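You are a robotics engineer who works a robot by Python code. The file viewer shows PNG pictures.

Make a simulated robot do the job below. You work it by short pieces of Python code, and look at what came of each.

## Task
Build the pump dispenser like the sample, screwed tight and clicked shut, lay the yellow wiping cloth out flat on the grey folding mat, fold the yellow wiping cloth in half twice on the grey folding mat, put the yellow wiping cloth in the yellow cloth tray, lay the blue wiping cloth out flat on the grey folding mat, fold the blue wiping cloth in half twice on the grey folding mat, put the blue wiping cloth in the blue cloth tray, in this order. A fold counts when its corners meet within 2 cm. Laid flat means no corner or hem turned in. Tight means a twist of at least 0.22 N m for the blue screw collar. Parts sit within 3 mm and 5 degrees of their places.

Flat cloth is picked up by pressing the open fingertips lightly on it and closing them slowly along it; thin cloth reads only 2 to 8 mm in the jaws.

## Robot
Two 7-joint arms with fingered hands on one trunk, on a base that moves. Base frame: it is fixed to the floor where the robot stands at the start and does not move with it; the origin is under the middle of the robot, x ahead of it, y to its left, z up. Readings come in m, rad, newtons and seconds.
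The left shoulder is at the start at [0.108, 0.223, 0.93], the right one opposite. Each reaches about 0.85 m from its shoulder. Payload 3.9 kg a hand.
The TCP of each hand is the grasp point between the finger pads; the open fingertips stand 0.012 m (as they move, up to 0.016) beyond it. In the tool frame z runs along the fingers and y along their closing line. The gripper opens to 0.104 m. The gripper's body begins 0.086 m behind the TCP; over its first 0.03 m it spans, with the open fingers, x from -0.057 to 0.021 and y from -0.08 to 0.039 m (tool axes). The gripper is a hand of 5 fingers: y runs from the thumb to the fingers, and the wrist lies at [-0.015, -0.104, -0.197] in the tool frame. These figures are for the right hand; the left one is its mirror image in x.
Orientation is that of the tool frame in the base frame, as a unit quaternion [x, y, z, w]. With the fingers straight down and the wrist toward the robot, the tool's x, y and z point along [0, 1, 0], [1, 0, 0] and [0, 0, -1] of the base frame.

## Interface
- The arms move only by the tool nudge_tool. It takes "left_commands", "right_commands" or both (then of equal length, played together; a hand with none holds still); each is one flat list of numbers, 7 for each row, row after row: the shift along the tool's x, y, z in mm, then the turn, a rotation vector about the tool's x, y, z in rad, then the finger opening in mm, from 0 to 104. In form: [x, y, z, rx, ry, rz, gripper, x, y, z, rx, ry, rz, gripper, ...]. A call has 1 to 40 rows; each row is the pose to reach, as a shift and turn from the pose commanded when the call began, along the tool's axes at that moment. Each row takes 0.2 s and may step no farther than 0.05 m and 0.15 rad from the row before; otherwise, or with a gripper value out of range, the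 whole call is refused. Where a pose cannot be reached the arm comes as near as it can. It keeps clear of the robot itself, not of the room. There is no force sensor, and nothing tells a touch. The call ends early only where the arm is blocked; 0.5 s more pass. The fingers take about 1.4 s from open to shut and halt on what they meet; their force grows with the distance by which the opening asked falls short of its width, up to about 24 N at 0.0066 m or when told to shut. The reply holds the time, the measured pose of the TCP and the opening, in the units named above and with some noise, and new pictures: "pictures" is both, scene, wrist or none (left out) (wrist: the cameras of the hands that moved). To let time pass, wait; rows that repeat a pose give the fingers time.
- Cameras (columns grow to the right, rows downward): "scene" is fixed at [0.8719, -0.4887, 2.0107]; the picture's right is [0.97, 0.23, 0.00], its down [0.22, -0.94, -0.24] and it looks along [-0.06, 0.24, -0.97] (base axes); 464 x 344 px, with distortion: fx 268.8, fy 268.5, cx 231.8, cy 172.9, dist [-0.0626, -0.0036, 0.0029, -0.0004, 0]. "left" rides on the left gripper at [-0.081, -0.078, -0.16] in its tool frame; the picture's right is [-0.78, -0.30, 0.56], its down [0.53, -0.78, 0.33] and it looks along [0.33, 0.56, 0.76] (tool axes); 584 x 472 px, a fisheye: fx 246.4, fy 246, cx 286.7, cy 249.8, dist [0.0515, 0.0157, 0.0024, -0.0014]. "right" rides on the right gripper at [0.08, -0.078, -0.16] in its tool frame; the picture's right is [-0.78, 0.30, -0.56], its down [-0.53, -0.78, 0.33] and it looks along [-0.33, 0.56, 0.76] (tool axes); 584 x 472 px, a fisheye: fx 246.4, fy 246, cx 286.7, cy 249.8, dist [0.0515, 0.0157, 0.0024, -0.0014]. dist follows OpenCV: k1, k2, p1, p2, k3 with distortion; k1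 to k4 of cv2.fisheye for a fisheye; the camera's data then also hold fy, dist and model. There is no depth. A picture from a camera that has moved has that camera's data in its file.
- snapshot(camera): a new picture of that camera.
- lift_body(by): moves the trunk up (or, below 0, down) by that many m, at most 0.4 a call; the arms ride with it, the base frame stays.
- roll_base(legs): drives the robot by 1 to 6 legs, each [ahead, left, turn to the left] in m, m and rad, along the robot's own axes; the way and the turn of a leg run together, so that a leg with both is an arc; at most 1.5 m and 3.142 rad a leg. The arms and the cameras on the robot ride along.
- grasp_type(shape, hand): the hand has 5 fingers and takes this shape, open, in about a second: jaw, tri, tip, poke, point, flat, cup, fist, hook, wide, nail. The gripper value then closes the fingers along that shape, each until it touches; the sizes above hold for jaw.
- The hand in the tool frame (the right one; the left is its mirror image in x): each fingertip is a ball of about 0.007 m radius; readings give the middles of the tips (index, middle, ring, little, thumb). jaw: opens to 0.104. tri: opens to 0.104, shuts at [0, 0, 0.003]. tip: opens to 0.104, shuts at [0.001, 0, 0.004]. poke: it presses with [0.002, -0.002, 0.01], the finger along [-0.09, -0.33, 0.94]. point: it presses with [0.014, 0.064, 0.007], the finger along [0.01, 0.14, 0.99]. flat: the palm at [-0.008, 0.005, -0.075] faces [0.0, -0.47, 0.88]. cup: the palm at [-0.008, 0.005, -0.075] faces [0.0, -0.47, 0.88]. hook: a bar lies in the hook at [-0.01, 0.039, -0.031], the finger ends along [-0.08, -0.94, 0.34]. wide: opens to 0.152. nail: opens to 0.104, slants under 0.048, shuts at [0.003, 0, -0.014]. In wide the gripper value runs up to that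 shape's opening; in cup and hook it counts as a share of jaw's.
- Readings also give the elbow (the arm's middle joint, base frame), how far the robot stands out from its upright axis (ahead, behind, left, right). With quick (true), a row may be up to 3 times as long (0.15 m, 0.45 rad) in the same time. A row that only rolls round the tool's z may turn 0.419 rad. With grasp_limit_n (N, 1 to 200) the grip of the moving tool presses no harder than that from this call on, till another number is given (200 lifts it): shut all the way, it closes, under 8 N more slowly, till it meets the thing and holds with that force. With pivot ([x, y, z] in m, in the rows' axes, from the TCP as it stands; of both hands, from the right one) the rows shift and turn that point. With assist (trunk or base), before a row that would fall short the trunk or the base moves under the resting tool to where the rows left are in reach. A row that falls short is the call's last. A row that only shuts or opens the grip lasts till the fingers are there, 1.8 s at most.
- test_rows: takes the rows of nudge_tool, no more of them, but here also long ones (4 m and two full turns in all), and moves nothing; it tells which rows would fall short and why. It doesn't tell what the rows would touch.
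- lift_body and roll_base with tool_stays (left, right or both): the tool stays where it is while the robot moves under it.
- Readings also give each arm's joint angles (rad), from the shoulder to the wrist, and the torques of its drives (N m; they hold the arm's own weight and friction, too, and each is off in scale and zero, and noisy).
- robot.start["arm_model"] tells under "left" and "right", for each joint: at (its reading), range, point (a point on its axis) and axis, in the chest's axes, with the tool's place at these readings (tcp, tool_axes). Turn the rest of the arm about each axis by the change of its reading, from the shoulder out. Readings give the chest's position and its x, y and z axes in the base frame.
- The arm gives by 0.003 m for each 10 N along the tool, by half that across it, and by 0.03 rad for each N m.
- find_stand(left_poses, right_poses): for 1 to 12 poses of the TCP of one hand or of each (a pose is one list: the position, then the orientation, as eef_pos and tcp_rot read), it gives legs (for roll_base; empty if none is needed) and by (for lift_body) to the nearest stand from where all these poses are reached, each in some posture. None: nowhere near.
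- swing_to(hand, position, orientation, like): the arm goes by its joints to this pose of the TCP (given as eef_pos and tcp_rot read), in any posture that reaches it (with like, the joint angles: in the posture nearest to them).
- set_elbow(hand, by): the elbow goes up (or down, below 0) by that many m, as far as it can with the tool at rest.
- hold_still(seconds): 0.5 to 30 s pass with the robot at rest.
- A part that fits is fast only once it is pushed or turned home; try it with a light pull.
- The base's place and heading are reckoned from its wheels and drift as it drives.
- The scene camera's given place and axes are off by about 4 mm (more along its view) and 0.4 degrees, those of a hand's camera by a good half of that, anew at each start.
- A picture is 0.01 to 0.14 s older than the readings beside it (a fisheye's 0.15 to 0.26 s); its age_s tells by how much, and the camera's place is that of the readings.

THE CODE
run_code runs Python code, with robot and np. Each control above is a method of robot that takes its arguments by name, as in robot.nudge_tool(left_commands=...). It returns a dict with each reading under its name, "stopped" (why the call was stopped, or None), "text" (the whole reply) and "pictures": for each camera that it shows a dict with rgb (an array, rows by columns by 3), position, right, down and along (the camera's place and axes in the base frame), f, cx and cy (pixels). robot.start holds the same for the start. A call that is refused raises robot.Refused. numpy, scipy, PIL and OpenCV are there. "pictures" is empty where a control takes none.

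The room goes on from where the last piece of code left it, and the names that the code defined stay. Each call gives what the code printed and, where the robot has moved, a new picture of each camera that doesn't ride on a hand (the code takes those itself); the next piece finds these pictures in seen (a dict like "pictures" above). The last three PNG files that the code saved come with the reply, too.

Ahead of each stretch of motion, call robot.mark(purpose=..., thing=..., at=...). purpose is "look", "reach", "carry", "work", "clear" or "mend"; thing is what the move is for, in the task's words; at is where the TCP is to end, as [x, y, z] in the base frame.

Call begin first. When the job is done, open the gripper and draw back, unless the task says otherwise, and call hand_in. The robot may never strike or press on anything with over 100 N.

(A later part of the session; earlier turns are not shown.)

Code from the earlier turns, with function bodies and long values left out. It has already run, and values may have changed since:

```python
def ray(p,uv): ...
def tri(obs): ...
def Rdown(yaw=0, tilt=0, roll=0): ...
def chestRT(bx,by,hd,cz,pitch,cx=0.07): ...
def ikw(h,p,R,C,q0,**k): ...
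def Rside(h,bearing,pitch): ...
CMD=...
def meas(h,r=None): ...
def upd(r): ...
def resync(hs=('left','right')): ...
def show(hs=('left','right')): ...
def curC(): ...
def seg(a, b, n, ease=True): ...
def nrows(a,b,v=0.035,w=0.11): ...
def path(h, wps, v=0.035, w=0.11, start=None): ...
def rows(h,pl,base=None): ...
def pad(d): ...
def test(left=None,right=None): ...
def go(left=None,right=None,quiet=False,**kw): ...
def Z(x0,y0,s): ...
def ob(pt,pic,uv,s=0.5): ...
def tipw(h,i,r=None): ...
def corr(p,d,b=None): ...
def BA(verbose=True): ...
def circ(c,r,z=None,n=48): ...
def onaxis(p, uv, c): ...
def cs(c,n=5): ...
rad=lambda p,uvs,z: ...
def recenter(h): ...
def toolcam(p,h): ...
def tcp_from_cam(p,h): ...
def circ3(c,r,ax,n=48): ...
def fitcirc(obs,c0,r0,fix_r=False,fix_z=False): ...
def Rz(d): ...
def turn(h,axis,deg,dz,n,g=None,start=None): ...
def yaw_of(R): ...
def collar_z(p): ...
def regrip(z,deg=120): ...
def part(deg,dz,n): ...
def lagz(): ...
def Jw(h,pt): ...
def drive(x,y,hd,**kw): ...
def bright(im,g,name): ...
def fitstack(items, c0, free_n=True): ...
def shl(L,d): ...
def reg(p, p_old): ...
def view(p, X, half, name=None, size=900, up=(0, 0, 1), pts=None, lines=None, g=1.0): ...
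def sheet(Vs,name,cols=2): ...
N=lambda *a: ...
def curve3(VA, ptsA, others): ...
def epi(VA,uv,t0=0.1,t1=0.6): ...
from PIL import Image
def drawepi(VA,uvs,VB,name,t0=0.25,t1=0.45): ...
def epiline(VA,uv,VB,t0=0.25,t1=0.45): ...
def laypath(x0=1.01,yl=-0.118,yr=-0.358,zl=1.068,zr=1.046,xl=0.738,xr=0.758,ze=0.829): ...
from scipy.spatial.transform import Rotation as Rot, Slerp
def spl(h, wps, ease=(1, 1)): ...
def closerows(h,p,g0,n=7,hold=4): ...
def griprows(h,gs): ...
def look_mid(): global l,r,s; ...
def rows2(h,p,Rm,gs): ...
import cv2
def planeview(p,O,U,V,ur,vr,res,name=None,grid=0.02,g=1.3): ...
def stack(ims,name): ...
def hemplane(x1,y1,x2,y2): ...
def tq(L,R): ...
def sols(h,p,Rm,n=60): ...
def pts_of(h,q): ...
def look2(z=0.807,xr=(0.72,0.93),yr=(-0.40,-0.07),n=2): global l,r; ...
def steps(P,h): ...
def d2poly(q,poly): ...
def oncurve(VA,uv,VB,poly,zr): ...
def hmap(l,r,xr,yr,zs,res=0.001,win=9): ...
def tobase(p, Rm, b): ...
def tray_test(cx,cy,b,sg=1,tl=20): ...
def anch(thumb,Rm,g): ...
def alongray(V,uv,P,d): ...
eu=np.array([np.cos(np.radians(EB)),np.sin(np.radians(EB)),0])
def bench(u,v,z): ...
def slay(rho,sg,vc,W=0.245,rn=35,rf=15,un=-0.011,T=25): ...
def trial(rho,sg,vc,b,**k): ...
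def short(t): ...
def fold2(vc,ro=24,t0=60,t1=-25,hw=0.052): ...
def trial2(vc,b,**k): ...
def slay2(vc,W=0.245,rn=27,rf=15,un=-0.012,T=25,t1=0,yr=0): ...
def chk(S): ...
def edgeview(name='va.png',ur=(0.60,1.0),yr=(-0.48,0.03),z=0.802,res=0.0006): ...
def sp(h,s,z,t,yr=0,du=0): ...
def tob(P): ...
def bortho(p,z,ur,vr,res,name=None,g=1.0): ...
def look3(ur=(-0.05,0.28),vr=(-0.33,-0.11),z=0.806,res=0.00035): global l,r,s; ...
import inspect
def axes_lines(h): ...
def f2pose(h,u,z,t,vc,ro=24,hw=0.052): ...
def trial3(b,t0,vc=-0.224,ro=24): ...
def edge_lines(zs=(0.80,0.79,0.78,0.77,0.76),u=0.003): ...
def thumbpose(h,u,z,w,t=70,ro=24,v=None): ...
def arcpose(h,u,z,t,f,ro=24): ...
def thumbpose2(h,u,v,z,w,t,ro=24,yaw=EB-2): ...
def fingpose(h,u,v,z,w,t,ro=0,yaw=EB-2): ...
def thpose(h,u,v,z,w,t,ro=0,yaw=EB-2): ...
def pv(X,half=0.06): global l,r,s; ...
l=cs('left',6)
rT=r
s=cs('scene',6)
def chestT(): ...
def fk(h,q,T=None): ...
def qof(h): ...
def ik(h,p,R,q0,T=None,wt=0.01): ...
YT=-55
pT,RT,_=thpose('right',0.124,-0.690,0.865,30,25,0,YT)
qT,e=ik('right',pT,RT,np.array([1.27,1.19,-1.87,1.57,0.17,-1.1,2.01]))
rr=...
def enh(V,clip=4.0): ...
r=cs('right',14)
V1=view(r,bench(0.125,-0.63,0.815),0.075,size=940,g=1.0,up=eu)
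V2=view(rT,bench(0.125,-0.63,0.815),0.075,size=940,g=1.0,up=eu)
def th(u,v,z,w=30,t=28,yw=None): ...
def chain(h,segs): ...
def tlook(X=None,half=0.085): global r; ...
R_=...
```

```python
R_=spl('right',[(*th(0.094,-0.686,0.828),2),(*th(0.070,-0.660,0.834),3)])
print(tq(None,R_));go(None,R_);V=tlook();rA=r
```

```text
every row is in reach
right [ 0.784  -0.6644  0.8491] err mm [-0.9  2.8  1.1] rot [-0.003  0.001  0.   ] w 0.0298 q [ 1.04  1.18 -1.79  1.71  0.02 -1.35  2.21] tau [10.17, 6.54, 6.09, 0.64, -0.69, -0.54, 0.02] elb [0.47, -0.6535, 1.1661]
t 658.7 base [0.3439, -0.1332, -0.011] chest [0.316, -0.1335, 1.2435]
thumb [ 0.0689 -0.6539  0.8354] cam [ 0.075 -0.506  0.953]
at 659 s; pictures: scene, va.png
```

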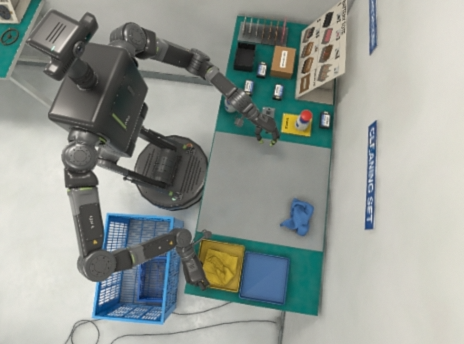

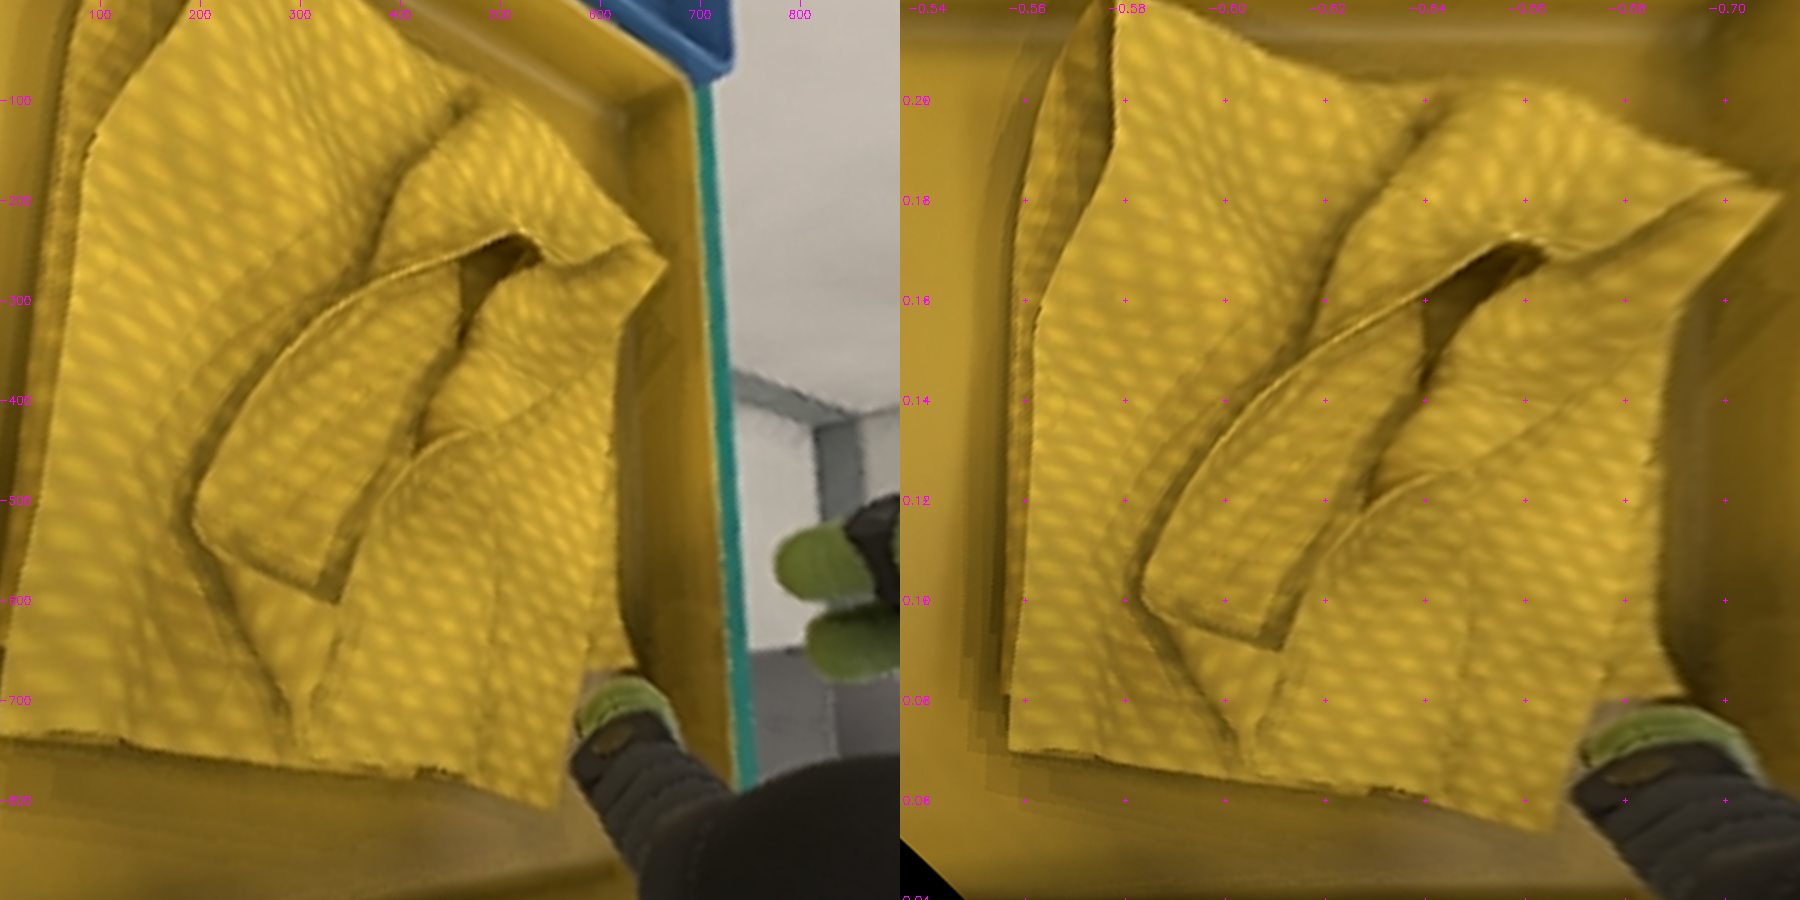

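```python
R_=chain('right',[[(*th(0.065,-0.6605,0.822),1),(*th(0.065,-0.6605,0.8115),2)],[(*th(0.065,-0.6605,0.8115),1),(*th(0.080,-0.683,0.812),6),(*th(0.080,-0.683,0.812),1)],[(*th(0.080,-0.682,0.832),2),(*th(0.074,-0.62,0.842),4)]])
print(tq(None,R_));go(None,R_);V=tlook()
```

```text
every row is in reach
right [ 0.785  -0.6278  0.8551] err mm [-1.3 -0.8 -0.9] rot [-0.003  0.001  0.   ] w 0.0293 q [ 1.06  1.13 -1.8   1.78  0.04 -1.47  2.2 ] tau [10.46, 6.61, 6.36, 1.39, -0.71, -0.72, 0.03] elb [0.4826, -0.6477, 1.1617]
t 662.5 base [0.3439, -0.1332, -0.011] chest [0.3148, -0.1335, 1.2437]
thumb [ 0.0723 -0.6175  0.8414] cam [ 0.077 -0.468  0.961]
at 662 s; pictures: scene, va.png
```

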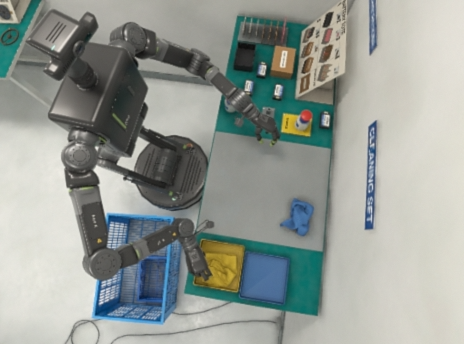

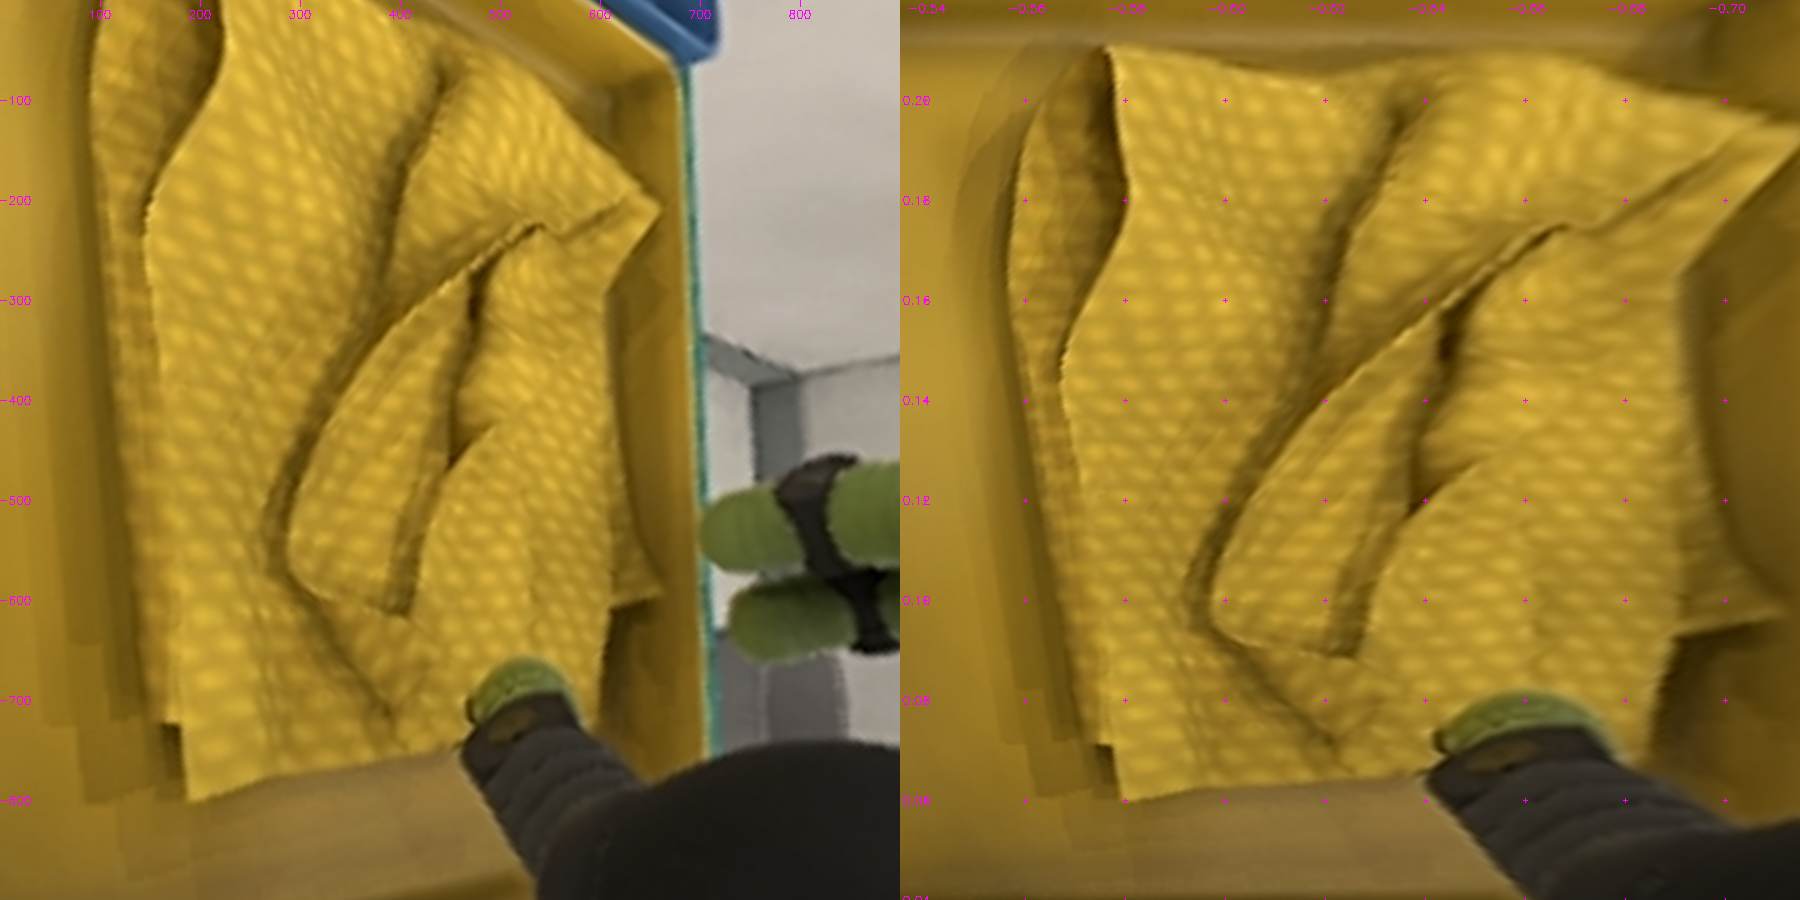

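```python
rA=r
robot.mark(purpose='mend',thing='yellow wiping cloth, to be refolded on the mat',at=bench(0.07,-0.58,0.82).round(3).tolist())
YT=-41
R_=spl('right',[(*th(0.048,-0.562,0.842,34,35),5)])
print(tq(None,R_));go(None,R_)
r=cs('right',8);X=bench(0.075,-0.58,0.815)
V1=view(r,X,0.04,size=900,g=1.05);V2=view(rA,X,0.04,size=900,g=1.05);sheet([V1,V2],'va.png');print(tob(r['position']),tob(tipw('right',4)))
```

```text
every row is in reach
right [ 0.7595 -0.5675  0.8596] err mm [-0.2  0.4  0.4] rot [ 0.    -0.002 -0.003] w 0.0318 q [ 0.97  1.14 -1.87  1.95 -0.29 -1.56  2.24] tau [8.68, 5.85, 5.49, 1.94, -0.78, -0.63, 0.12] elb [0.4721, -0.6462, 1.1522]
t 664.4 base [0.3439, -0.1332, -0.011] chest [0.3144, -0.1335, 1.2437]
[ 0.0083 -0.4037  0.9448] [ 0.0474 -0.5595  0.8431]
at 664 s; pictures: scene, va.png
```

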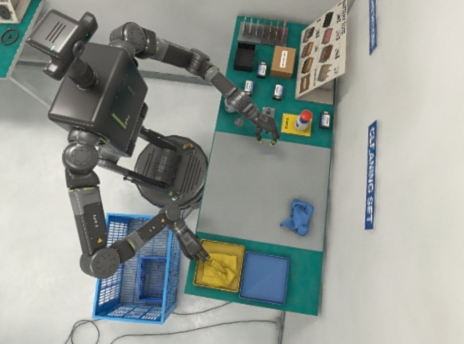

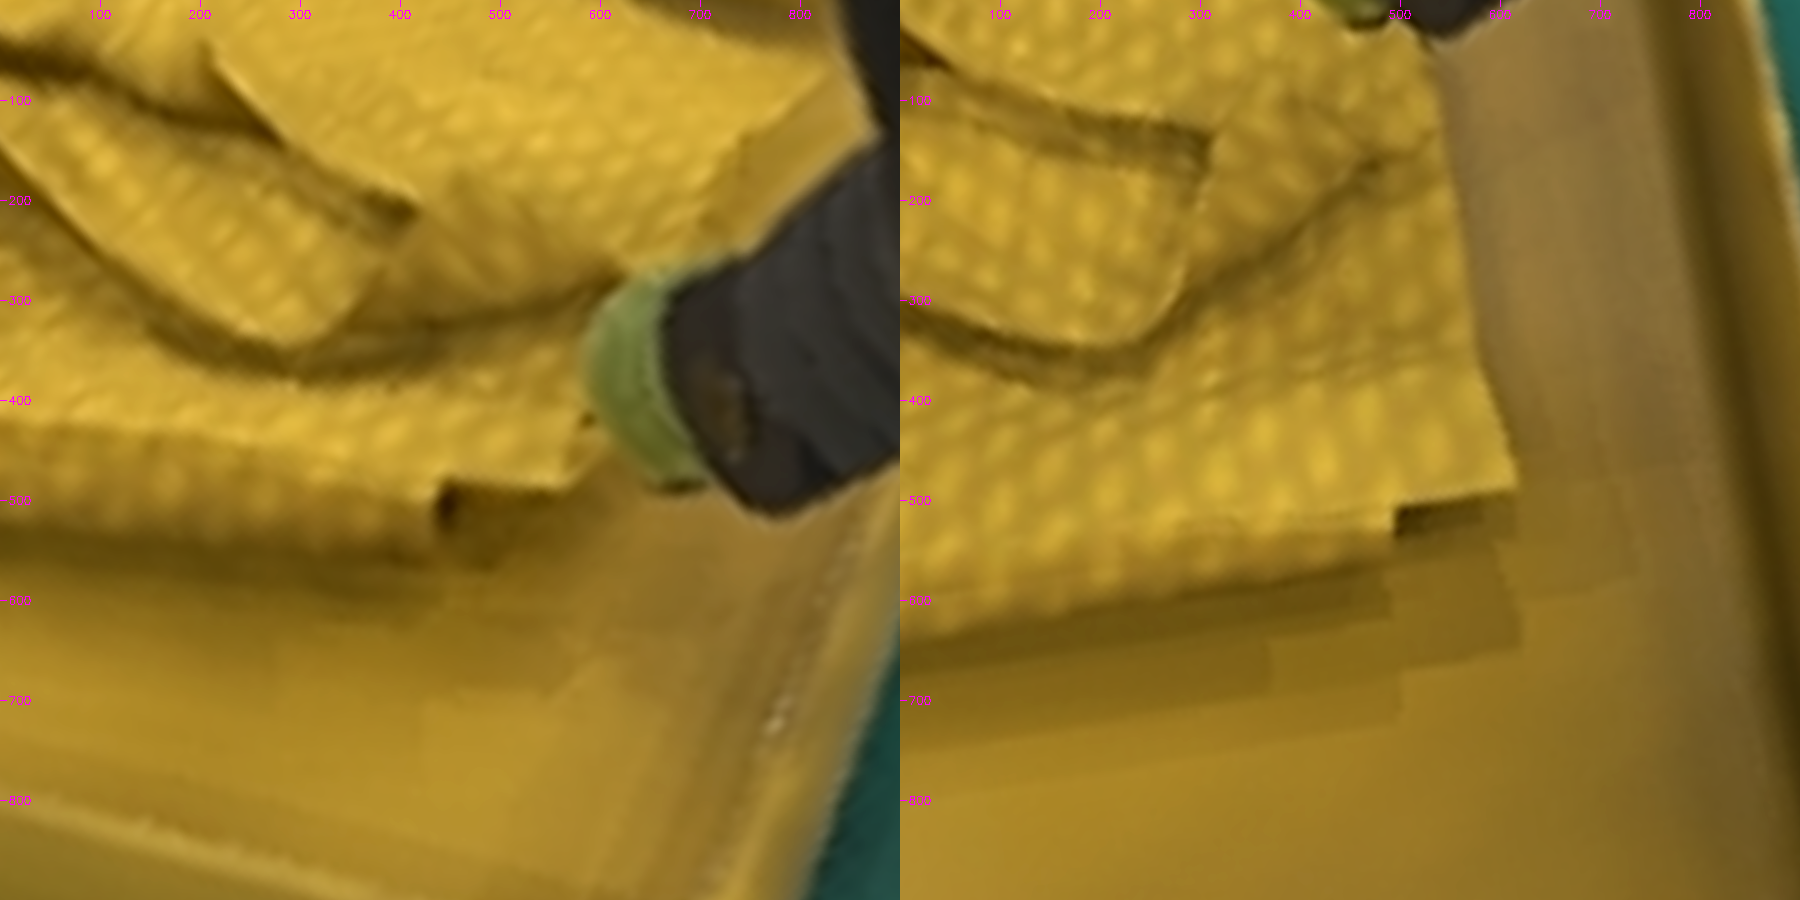

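```python
for nm,a,b in (('upper',(567,487),(617,487)),('lower bottom',(437,560),(490,566)),('C1',(420,212),(315,128))):
    X=tri([(V1,a),(V2,b)]);print(nm,np.round(tob(X[0]),4),np.round(X[1],1).tolist())
```

```text
upper [ 0.0612 -0.5716  0.8202] [[1.8, -1.3], [-1.4, 1.7]]
lower bottom [ 0.072  -0.5698  0.8111] [[3.8, -2.6], [-2.9, 3.5]]
C1 [ 0.0885 -0.6122  0.8213] [[17.1, -14.7], [-13.4, 19.0]]
at 664 s; pictures: none, as the robot has not moved
```

```python
YT=-48
R_=spl('right',[(*th(0.052,-0.5625,0.824,34,28),2),(*th(0.052,-0.5635,0.8125,34,28),2),(*th(0.0625,-0.577,0.8125,32,36),3),(*th(0.070,-0.582,0.821,24,46),3)])
print(tq(None,R_));go(None,R_)
r=cs('right',8);X=bench(0.075,-0.58,0.82)
V1=view(r,X,0.04,size=900,g=1.05,name='va.png');print(tob(tipw('right',4)))
```

```text
every row is in reach
right [ 0.7765 -0.5827  0.8367] err mm [-0.3  0.1 -1.1] rot [-0.003  0.002 -0.003] w 0.0242 q [ 0.91  0.96 -1.9   1.72 -0.34 -1.74  2.35] tau [9.74, 5.9, 5.04, 1.5, -0.71, -0.79, 0.11] elb [0.5073, -0.6198, 1.1115]
t 666.9 base [0.3439, -0.1332, -0.011] chest [0.3159, -0.1331, 1.2408]
[ 0.0695 -0.5804  0.8207]
at 667 s; pictures: scene, va.png
```

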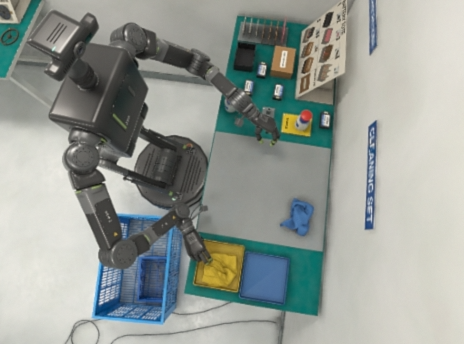

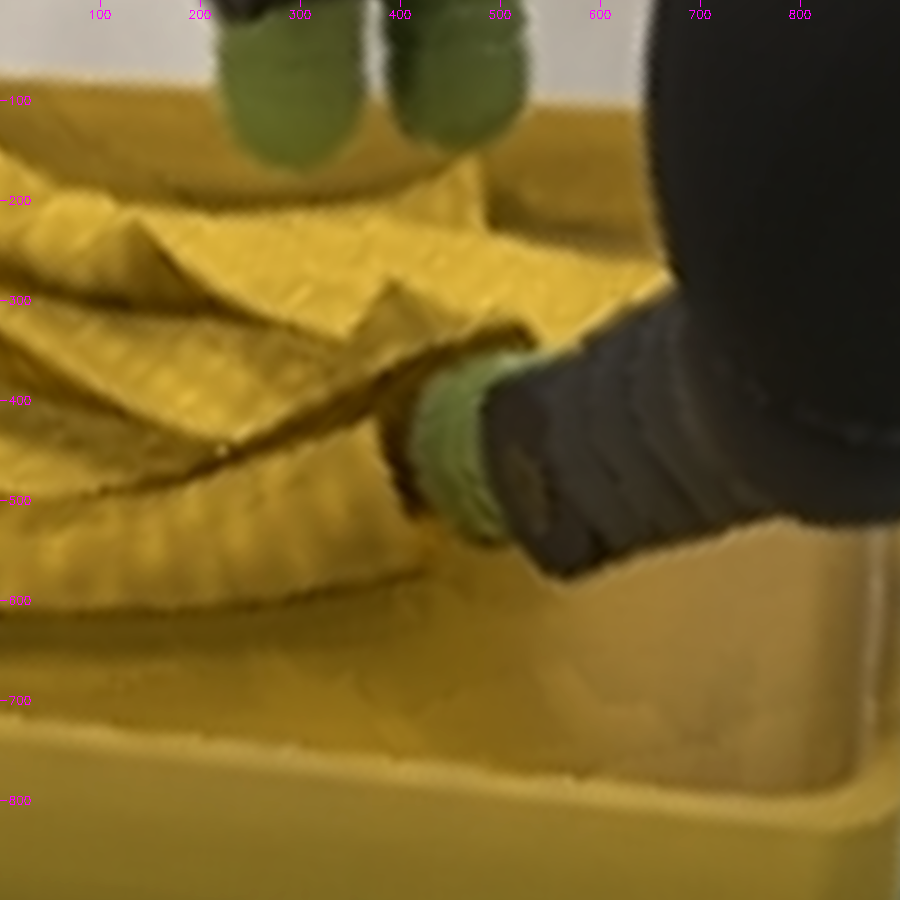

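```python
R_=chain('right',[[(*th(0.071,-0.584,0.827,20,48),2),(*th(0.0745,-0.588,0.829,12,50),2),(*th(0.0745,-0.588,0.829,0,50),2),(None,None,0,2)]])
go(None,R_,grasp_limit_n=9)
R_=spl('right',[(bench(0.09,-0.585,0.885),Rdown(YT+5,40),0,4)])
go(None,R_)
r=cs('right',8);X=bench(0.10,-0.59,0.86)
V1=view(r,X,0.08,size=900,g=1.05,name='va.png')
```

```text
right [ 0.7765 -0.5818  0.837 ] err mm [ 0.7  0.1 -0.3] rot [ 0.003 -0.002 -0.003] w 0.0002 q [ 0.9   0.92 -1.92  1.67 -0.38 -1.8   2.39] tau [10.98, 6.7, 4.62, 1.72, -0.69, -0.84, 0.06] elb [0.5095, -0.6063, 1.105]
t 669.0 base [0.3439, -0.1332, -0.011] chest [0.3149, -0.1321, 1.2421]
right [ 0.7899 -0.5769  0.8839] err mm [ 0.3  0.8 -1.1] rot [-0.005 -0.006 -0.001] w 0.0002 q [ 1.03  1.11 -1.87  1.91 -0.29 -1.6   2.22] tau [10.26, 6.56, 5.8, 2.19, -0.81, -0.63, 0.06] elb [0.4865, -0.6406, 1.1516]
t 670.4 base [0.3439, -0.1332, -0.011] chest [0.3148, -0.1324, 1.2421]
at 671 s; pictures: scene, va.png
```

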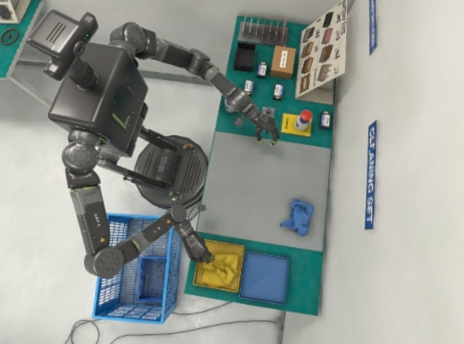

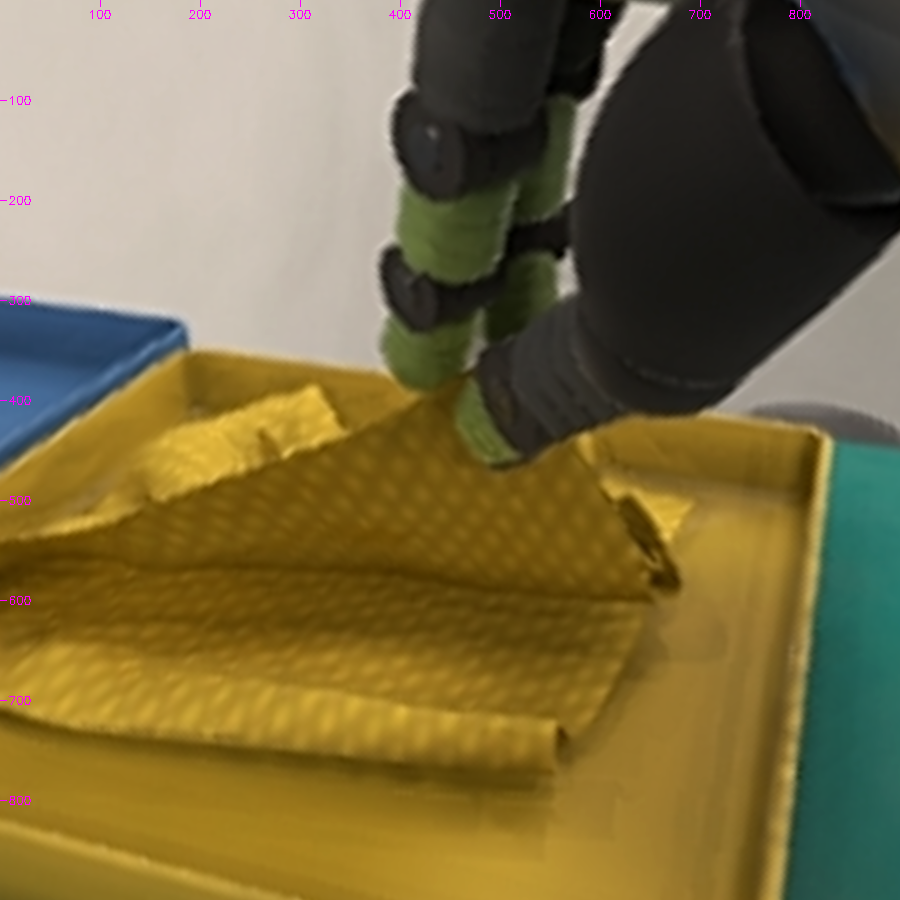

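```python
R_=spl('right',[(bench(0.11,-0.59,1.0),Rdown(-35,32),0,4),(bench(0.125,-0.55,1.13),Rdown(-20,30),0,5),(bench(0.15,-0.44,1.165),Rdown(0,30),0,4),(bench(0.16,-0.35,1.165),Rdown(10,30),0,4)])
L_=spl('left',[(None,None,30,4),(np.array([0.86,-0.10,0.94]),Rdown(-28,22,-40),36,6),(np.array([0.81,-0.16,0.945]),Rside('left',-65,25),40,7)])
print(steps(L_,'left'),steps(R_,'right'));test(L_,R_)
```

```text
(np.float64(0.015985557590766857), 0.1437408665827496) (np.float64(0.035566847847182795), 0.08726646259971681)
every row is in reach
left fingertips at the last pose, as now bent (base frame): [[0.833, -0.156, 0.951], [0.829, -0.149, 0.935], [0.778, -0.107, 0.945], [0.772, -0.097, 0.938], [0.79, -0.171, 0.943]]
right fingertips at the last pose, as now bent (base frame): [[0.846, -0.328, 1.162], [0.852, -0.345, 1.161], [0.811, -0.368, 1.218], [0.81, -0.381, 1.222], [0.837, -0.338, 1.154]]
at 671 s; pictures: scene
```

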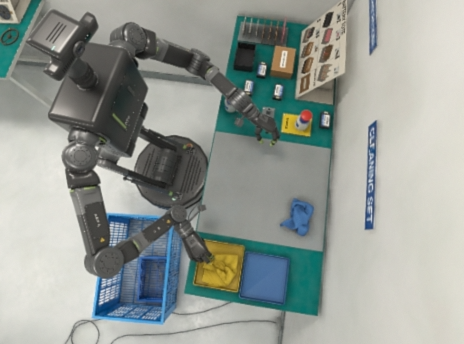

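```python
go(L_,R_)
def hang(X=None,half=0.19,sz=900):
    global l,r,s
    l=cs('left',6);r=cs('right',5);s=cs('scene',6)
    if X is None: X=meas('right')[0]-[0,0,0.16]
    A=view(l,X,half,size=sz,g=1.15);B=view(r,X,half*0.6,size=sz,g=1.1,up=(1,0,0));sheet([A,B],'va.png');return A,B
A,B=hang()
```

```text
left [ 0.809  -0.1592  0.9438] err mm [-1.   0.8 -1.2] rot [-0.004 -0.009 -0.004] w 0.0398 q [ 0.03  0.06 -0.46  1.97 -0.   -0.72  1.37] tau [7.19, -1.69, 0.51, 6.71, -0.02, 1.29, 0.02] elb [0.3836, 0.1044, 0.9168]
right [ 0.844  -0.3369  1.1639] err mm [ 0.2  1.7 -1.1] rot [ 0.     0.001 -0.   ] w 0.0002 q [ 1.67  1.13 -1.53  2.24  0.63 -1.03  1.22] tau [11.48, 0.13, 7.7, -0.33, -0.86, 0.43, 0.11] elb [0.5056, -0.6465, 1.2607]
t 675.2 base [0.3439, -0.1332, -0.011] chest [0.3141, -0.1334, 1.2436]
at 678 s; pictures: scene, va.png
```

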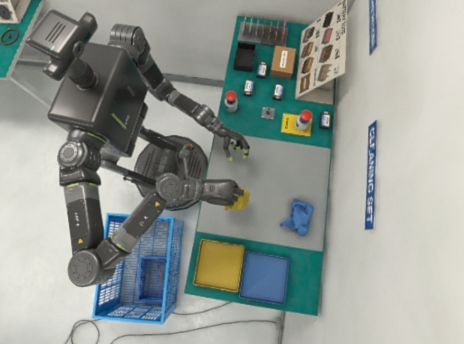

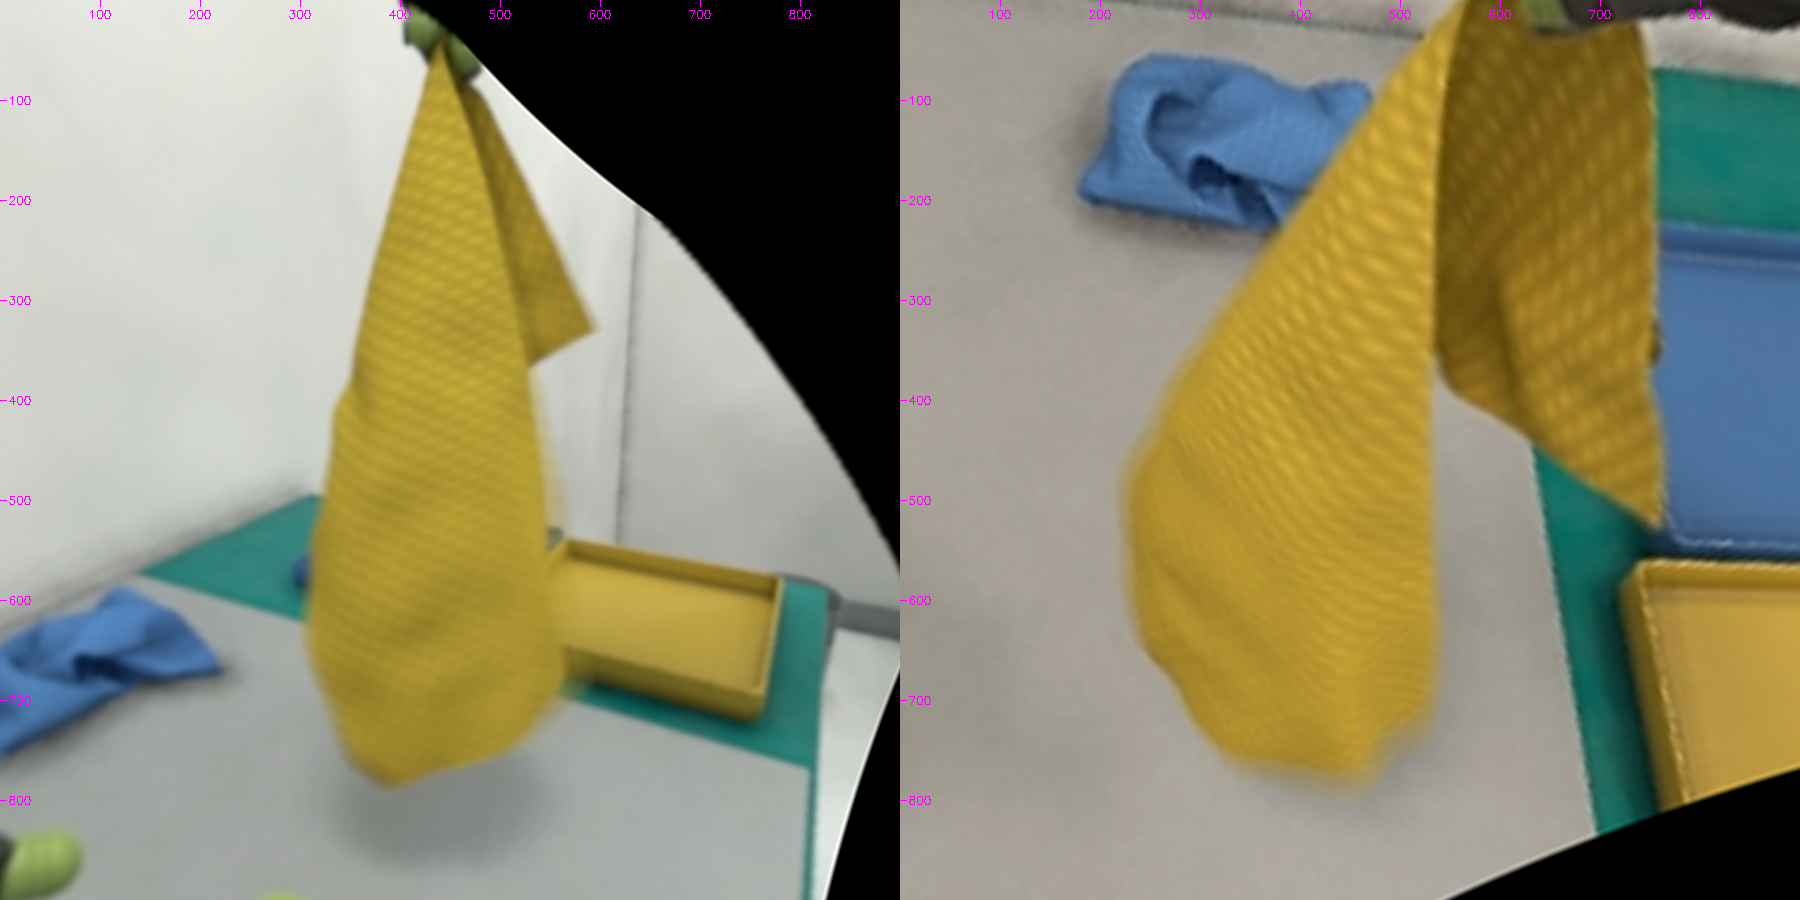

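```python
upd(robot.hold_still(seconds=1.5));A,B=hang()
C=view(s,meas('right')[0]-[0,0,0.2],0.12,size=700,up=(1,0,0),name='vb.png');print(l['position'],r['position'])
```

```text
[ 0.6921 -0.0897  1.0824] [ 0.6832 -0.2817  1.2625]
at 684 s; pictures: scene, va.png, vb.png
```

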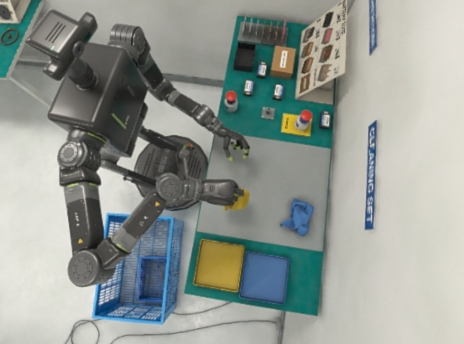

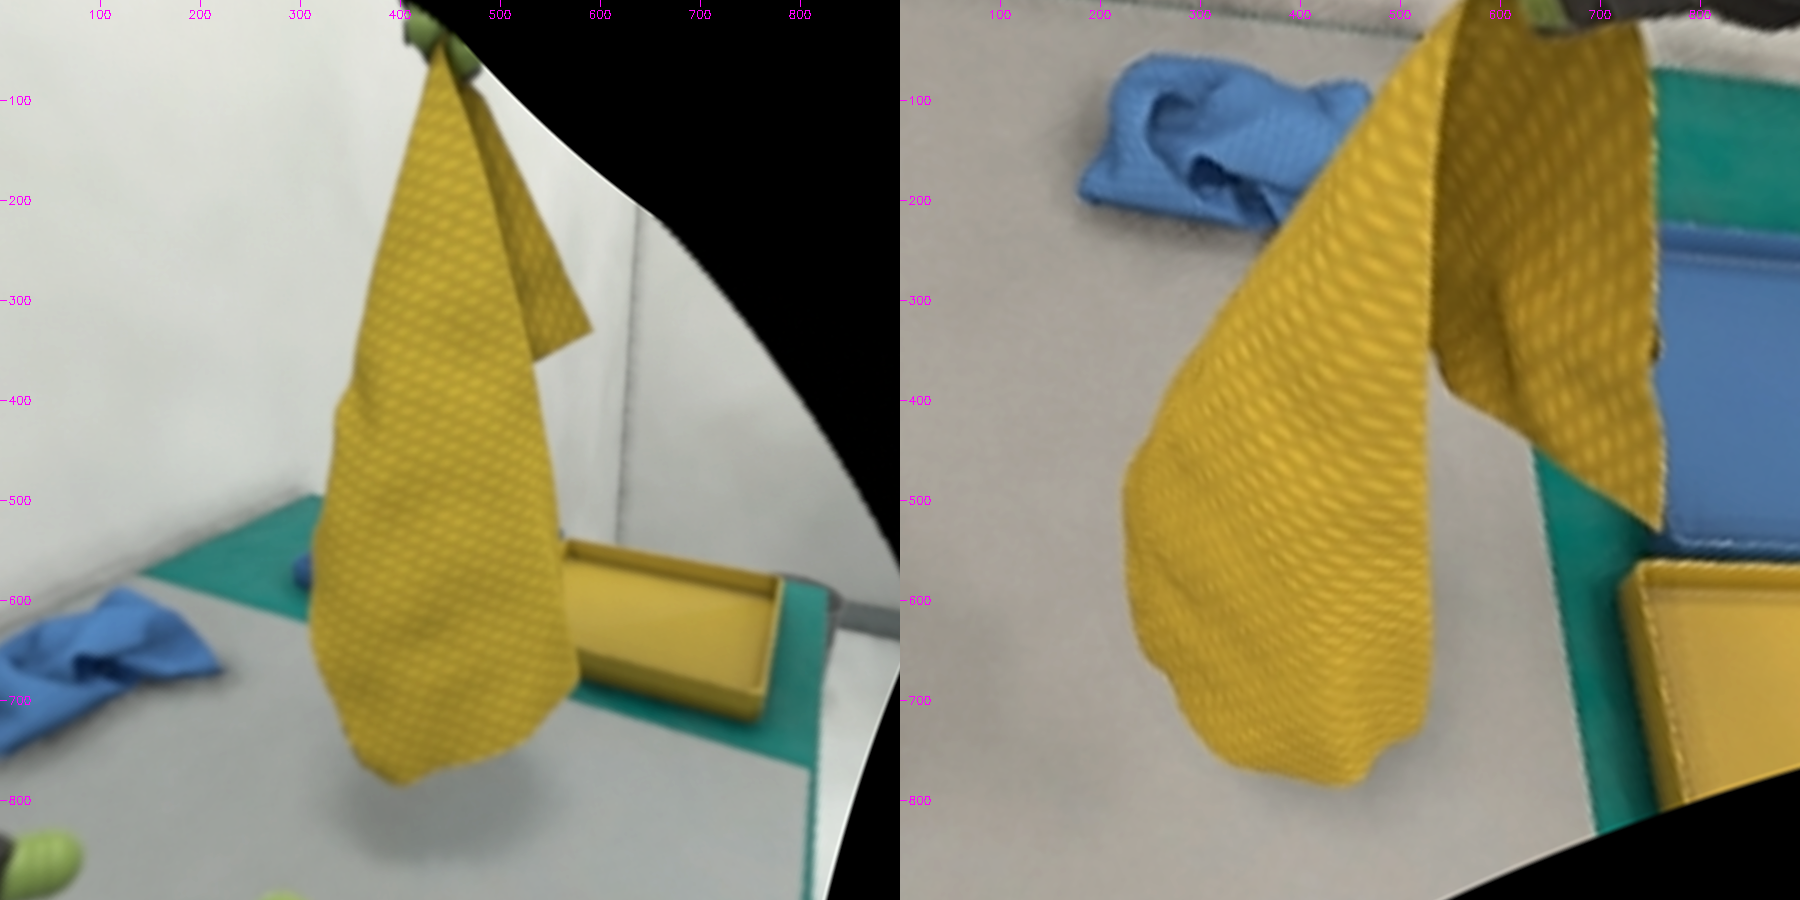

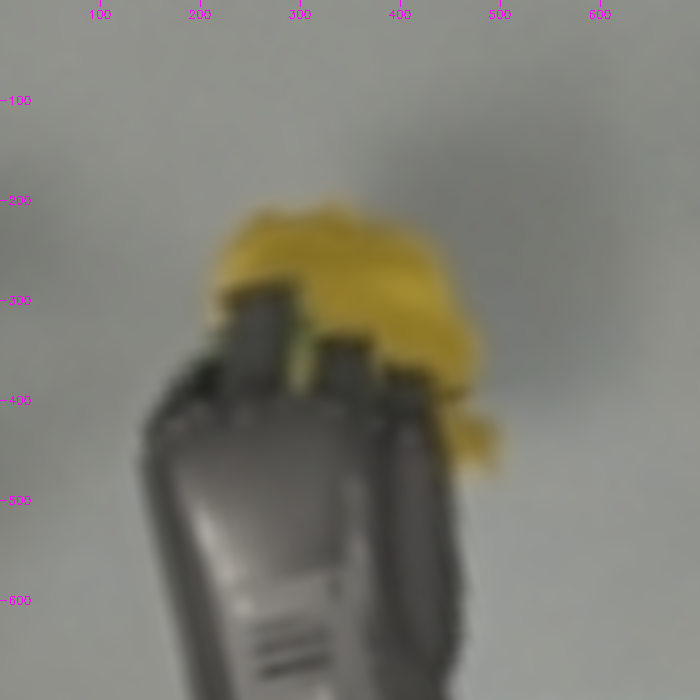

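```python
X0=tri([(A,(578,682)),(B,(525,725))]);print(X0)
X1=tri([(A,(592,328)),(B,(762,528))]);print(X1,np.linalg.norm(X1[0]-meas('right')[0]),np.linalg.norm(X0[0]-meas('right')[0]))
A2=view(l,X0[0]+[0.02,0,0],0.07,size=900,g=1.15);B2=view(r,X0[0]+[0.02,0,0],0.07,size=900,g=1.1);sheet([A2,B2],'va.png')
```

```text
(array([ 0.8091, -0.3899,  0.8791]), [array([-14.1,  -7.1]), array([ 2.2, 23.5])])
(array([ 0.8044, -0.3941,  1.0519]), [array([1.9, 0.7]), array([-1. , -4.1])]) 0.13181392289675797 0.29174139642965485
at 684 s; pictures: va.png
```

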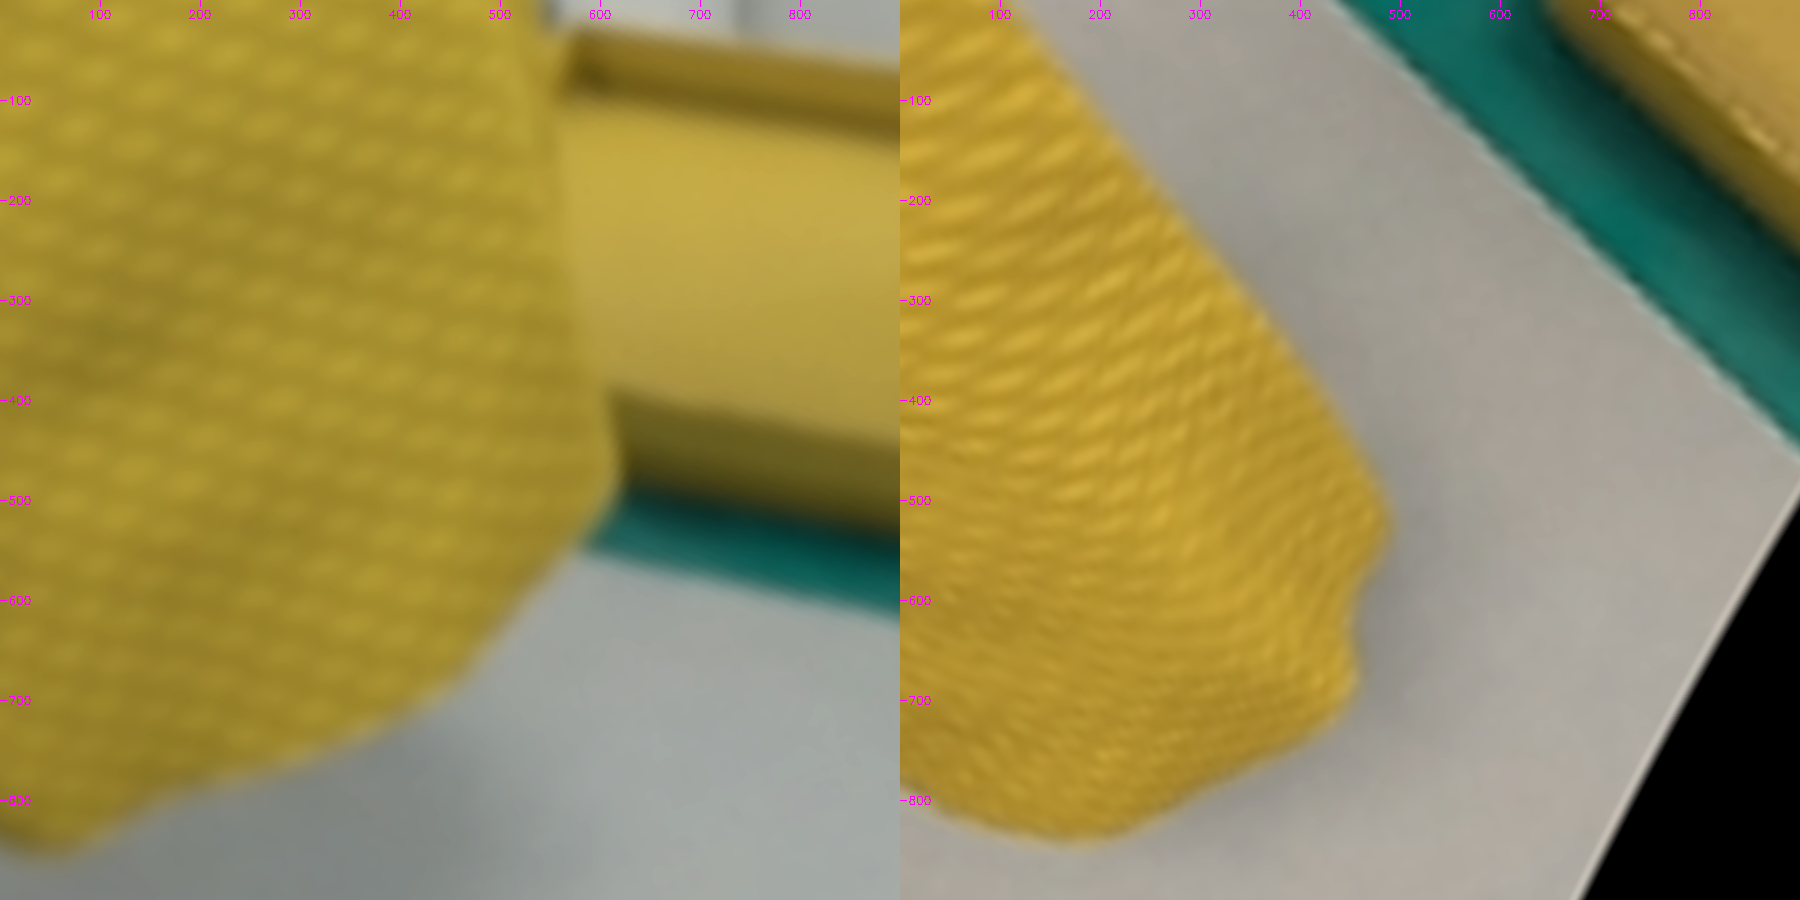

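```python
R_=spl('right',[(np.array([0.835,-0.345,1.17]),Rdown(-60,25),0,12)])
print(tq(None,R_))
if tq(None,R_).startswith('every'):
    go(None,R_);upd(robot.hold_still(seconds=1.5));A,B=hang()
```

```text
every row is in reach
right [ 0.8346 -0.3441  1.1683] err mm [-0.4  0.9 -1.7] rot [-0.001 -0.003 -0.005] w 0.0002 q [ 2.08  0.4  -1.99  1.83  1.17 -2.02  2.25] tau [15.06, 0.23, 6.17, -2.14, -0.7, -0.72, 0.15] elb [0.6267, -0.4684, 1.3863]
t 690.0 base [0.3439, -0.1332, -0.011] chest [0.3158, -0.1307, 1.2434]
at 694 s; pictures: scene, va.png
```

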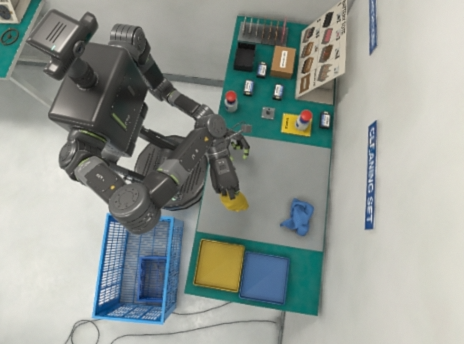

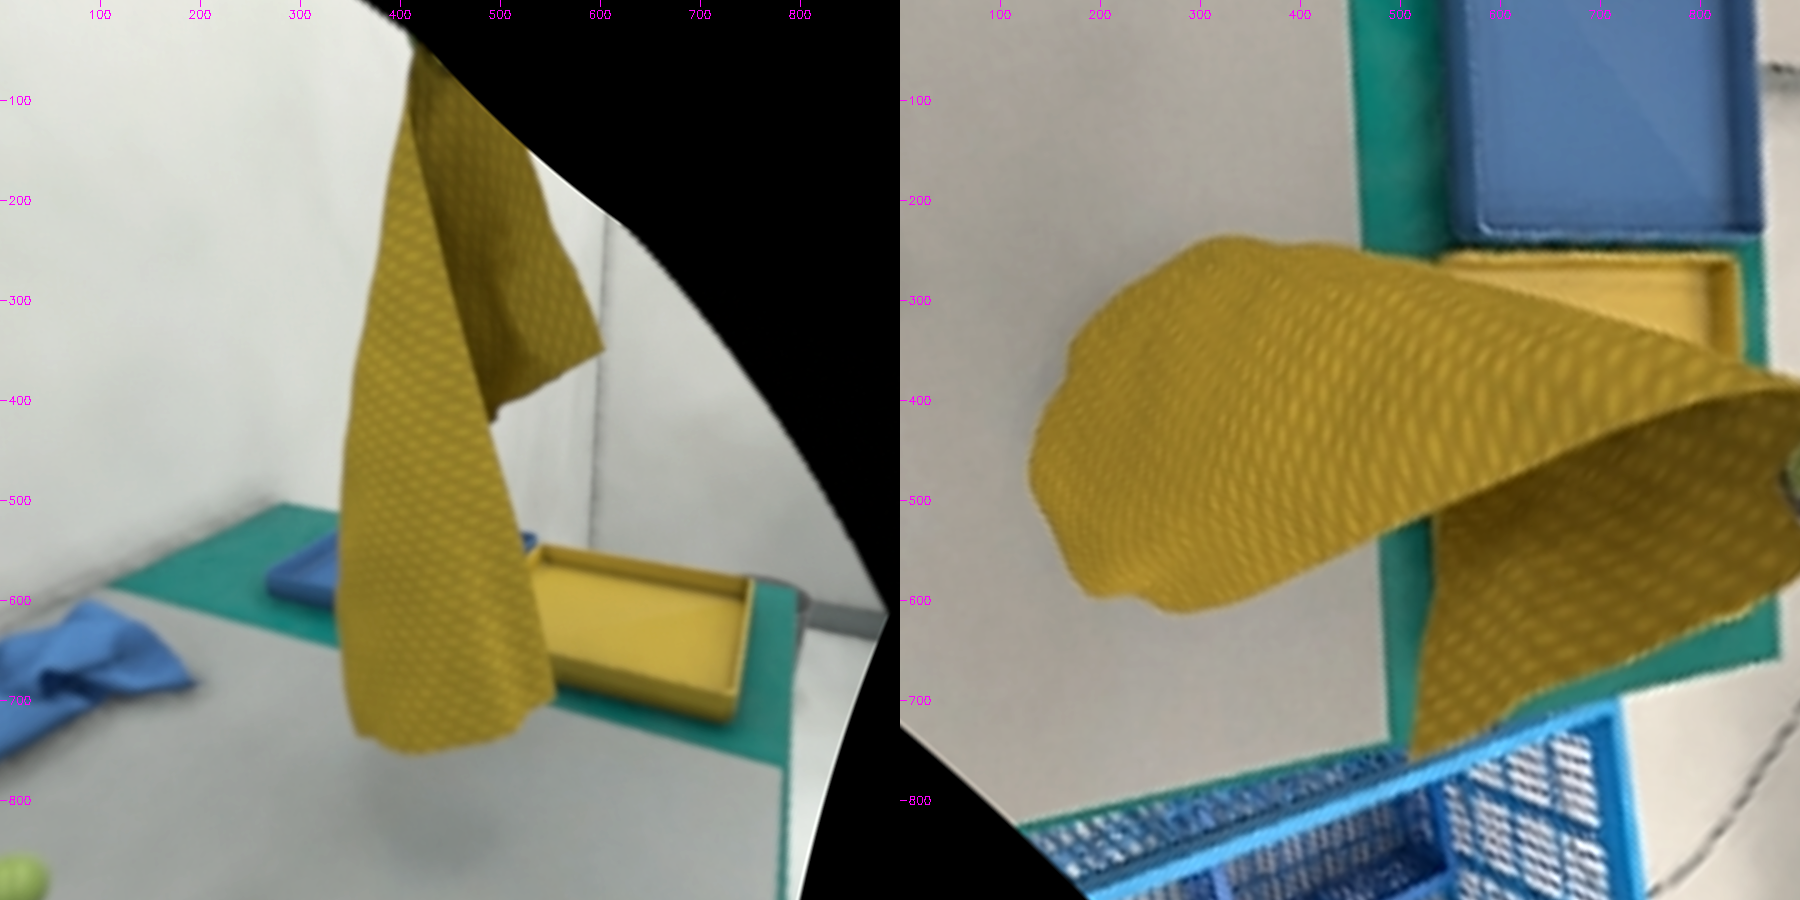

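```python
X1=tri([(A,(603,350)),(B,(512,760))]);print(X1)
A2=view(l,X1[0]+[0.02,0,0.01],0.06,size=900,g=1.4);B2=view(r,X1[0]+[0.02,0,0.01],0.06,size=900,g=1.3);sheet([A2,B2],'va.png')
view(s,X1[0],0.1,size=600,up=(1,0,0),name='vb.png');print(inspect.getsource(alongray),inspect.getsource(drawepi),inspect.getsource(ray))
```

```text
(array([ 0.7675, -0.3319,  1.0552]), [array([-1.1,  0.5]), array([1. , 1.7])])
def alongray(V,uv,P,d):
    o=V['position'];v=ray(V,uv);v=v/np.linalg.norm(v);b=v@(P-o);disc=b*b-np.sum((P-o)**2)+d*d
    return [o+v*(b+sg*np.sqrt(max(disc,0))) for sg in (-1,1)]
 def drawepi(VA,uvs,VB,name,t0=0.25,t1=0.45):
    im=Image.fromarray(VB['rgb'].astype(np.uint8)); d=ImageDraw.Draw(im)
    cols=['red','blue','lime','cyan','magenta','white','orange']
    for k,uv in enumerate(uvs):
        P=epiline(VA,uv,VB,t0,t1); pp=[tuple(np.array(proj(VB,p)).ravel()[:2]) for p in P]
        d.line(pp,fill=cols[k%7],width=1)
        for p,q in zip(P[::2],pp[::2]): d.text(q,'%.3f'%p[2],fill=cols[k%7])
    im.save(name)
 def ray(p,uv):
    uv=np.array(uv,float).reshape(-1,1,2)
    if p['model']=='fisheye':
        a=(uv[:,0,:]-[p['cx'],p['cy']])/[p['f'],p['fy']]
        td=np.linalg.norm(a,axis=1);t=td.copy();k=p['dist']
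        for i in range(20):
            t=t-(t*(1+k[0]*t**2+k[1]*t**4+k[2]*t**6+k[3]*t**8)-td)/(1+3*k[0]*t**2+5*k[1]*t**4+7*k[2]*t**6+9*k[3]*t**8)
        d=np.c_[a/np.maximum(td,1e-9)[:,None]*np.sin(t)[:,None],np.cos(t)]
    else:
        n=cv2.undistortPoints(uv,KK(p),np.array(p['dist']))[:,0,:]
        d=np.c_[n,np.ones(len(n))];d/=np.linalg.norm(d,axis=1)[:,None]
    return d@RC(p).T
at 694 s; pictures: va.png, vb.png
```

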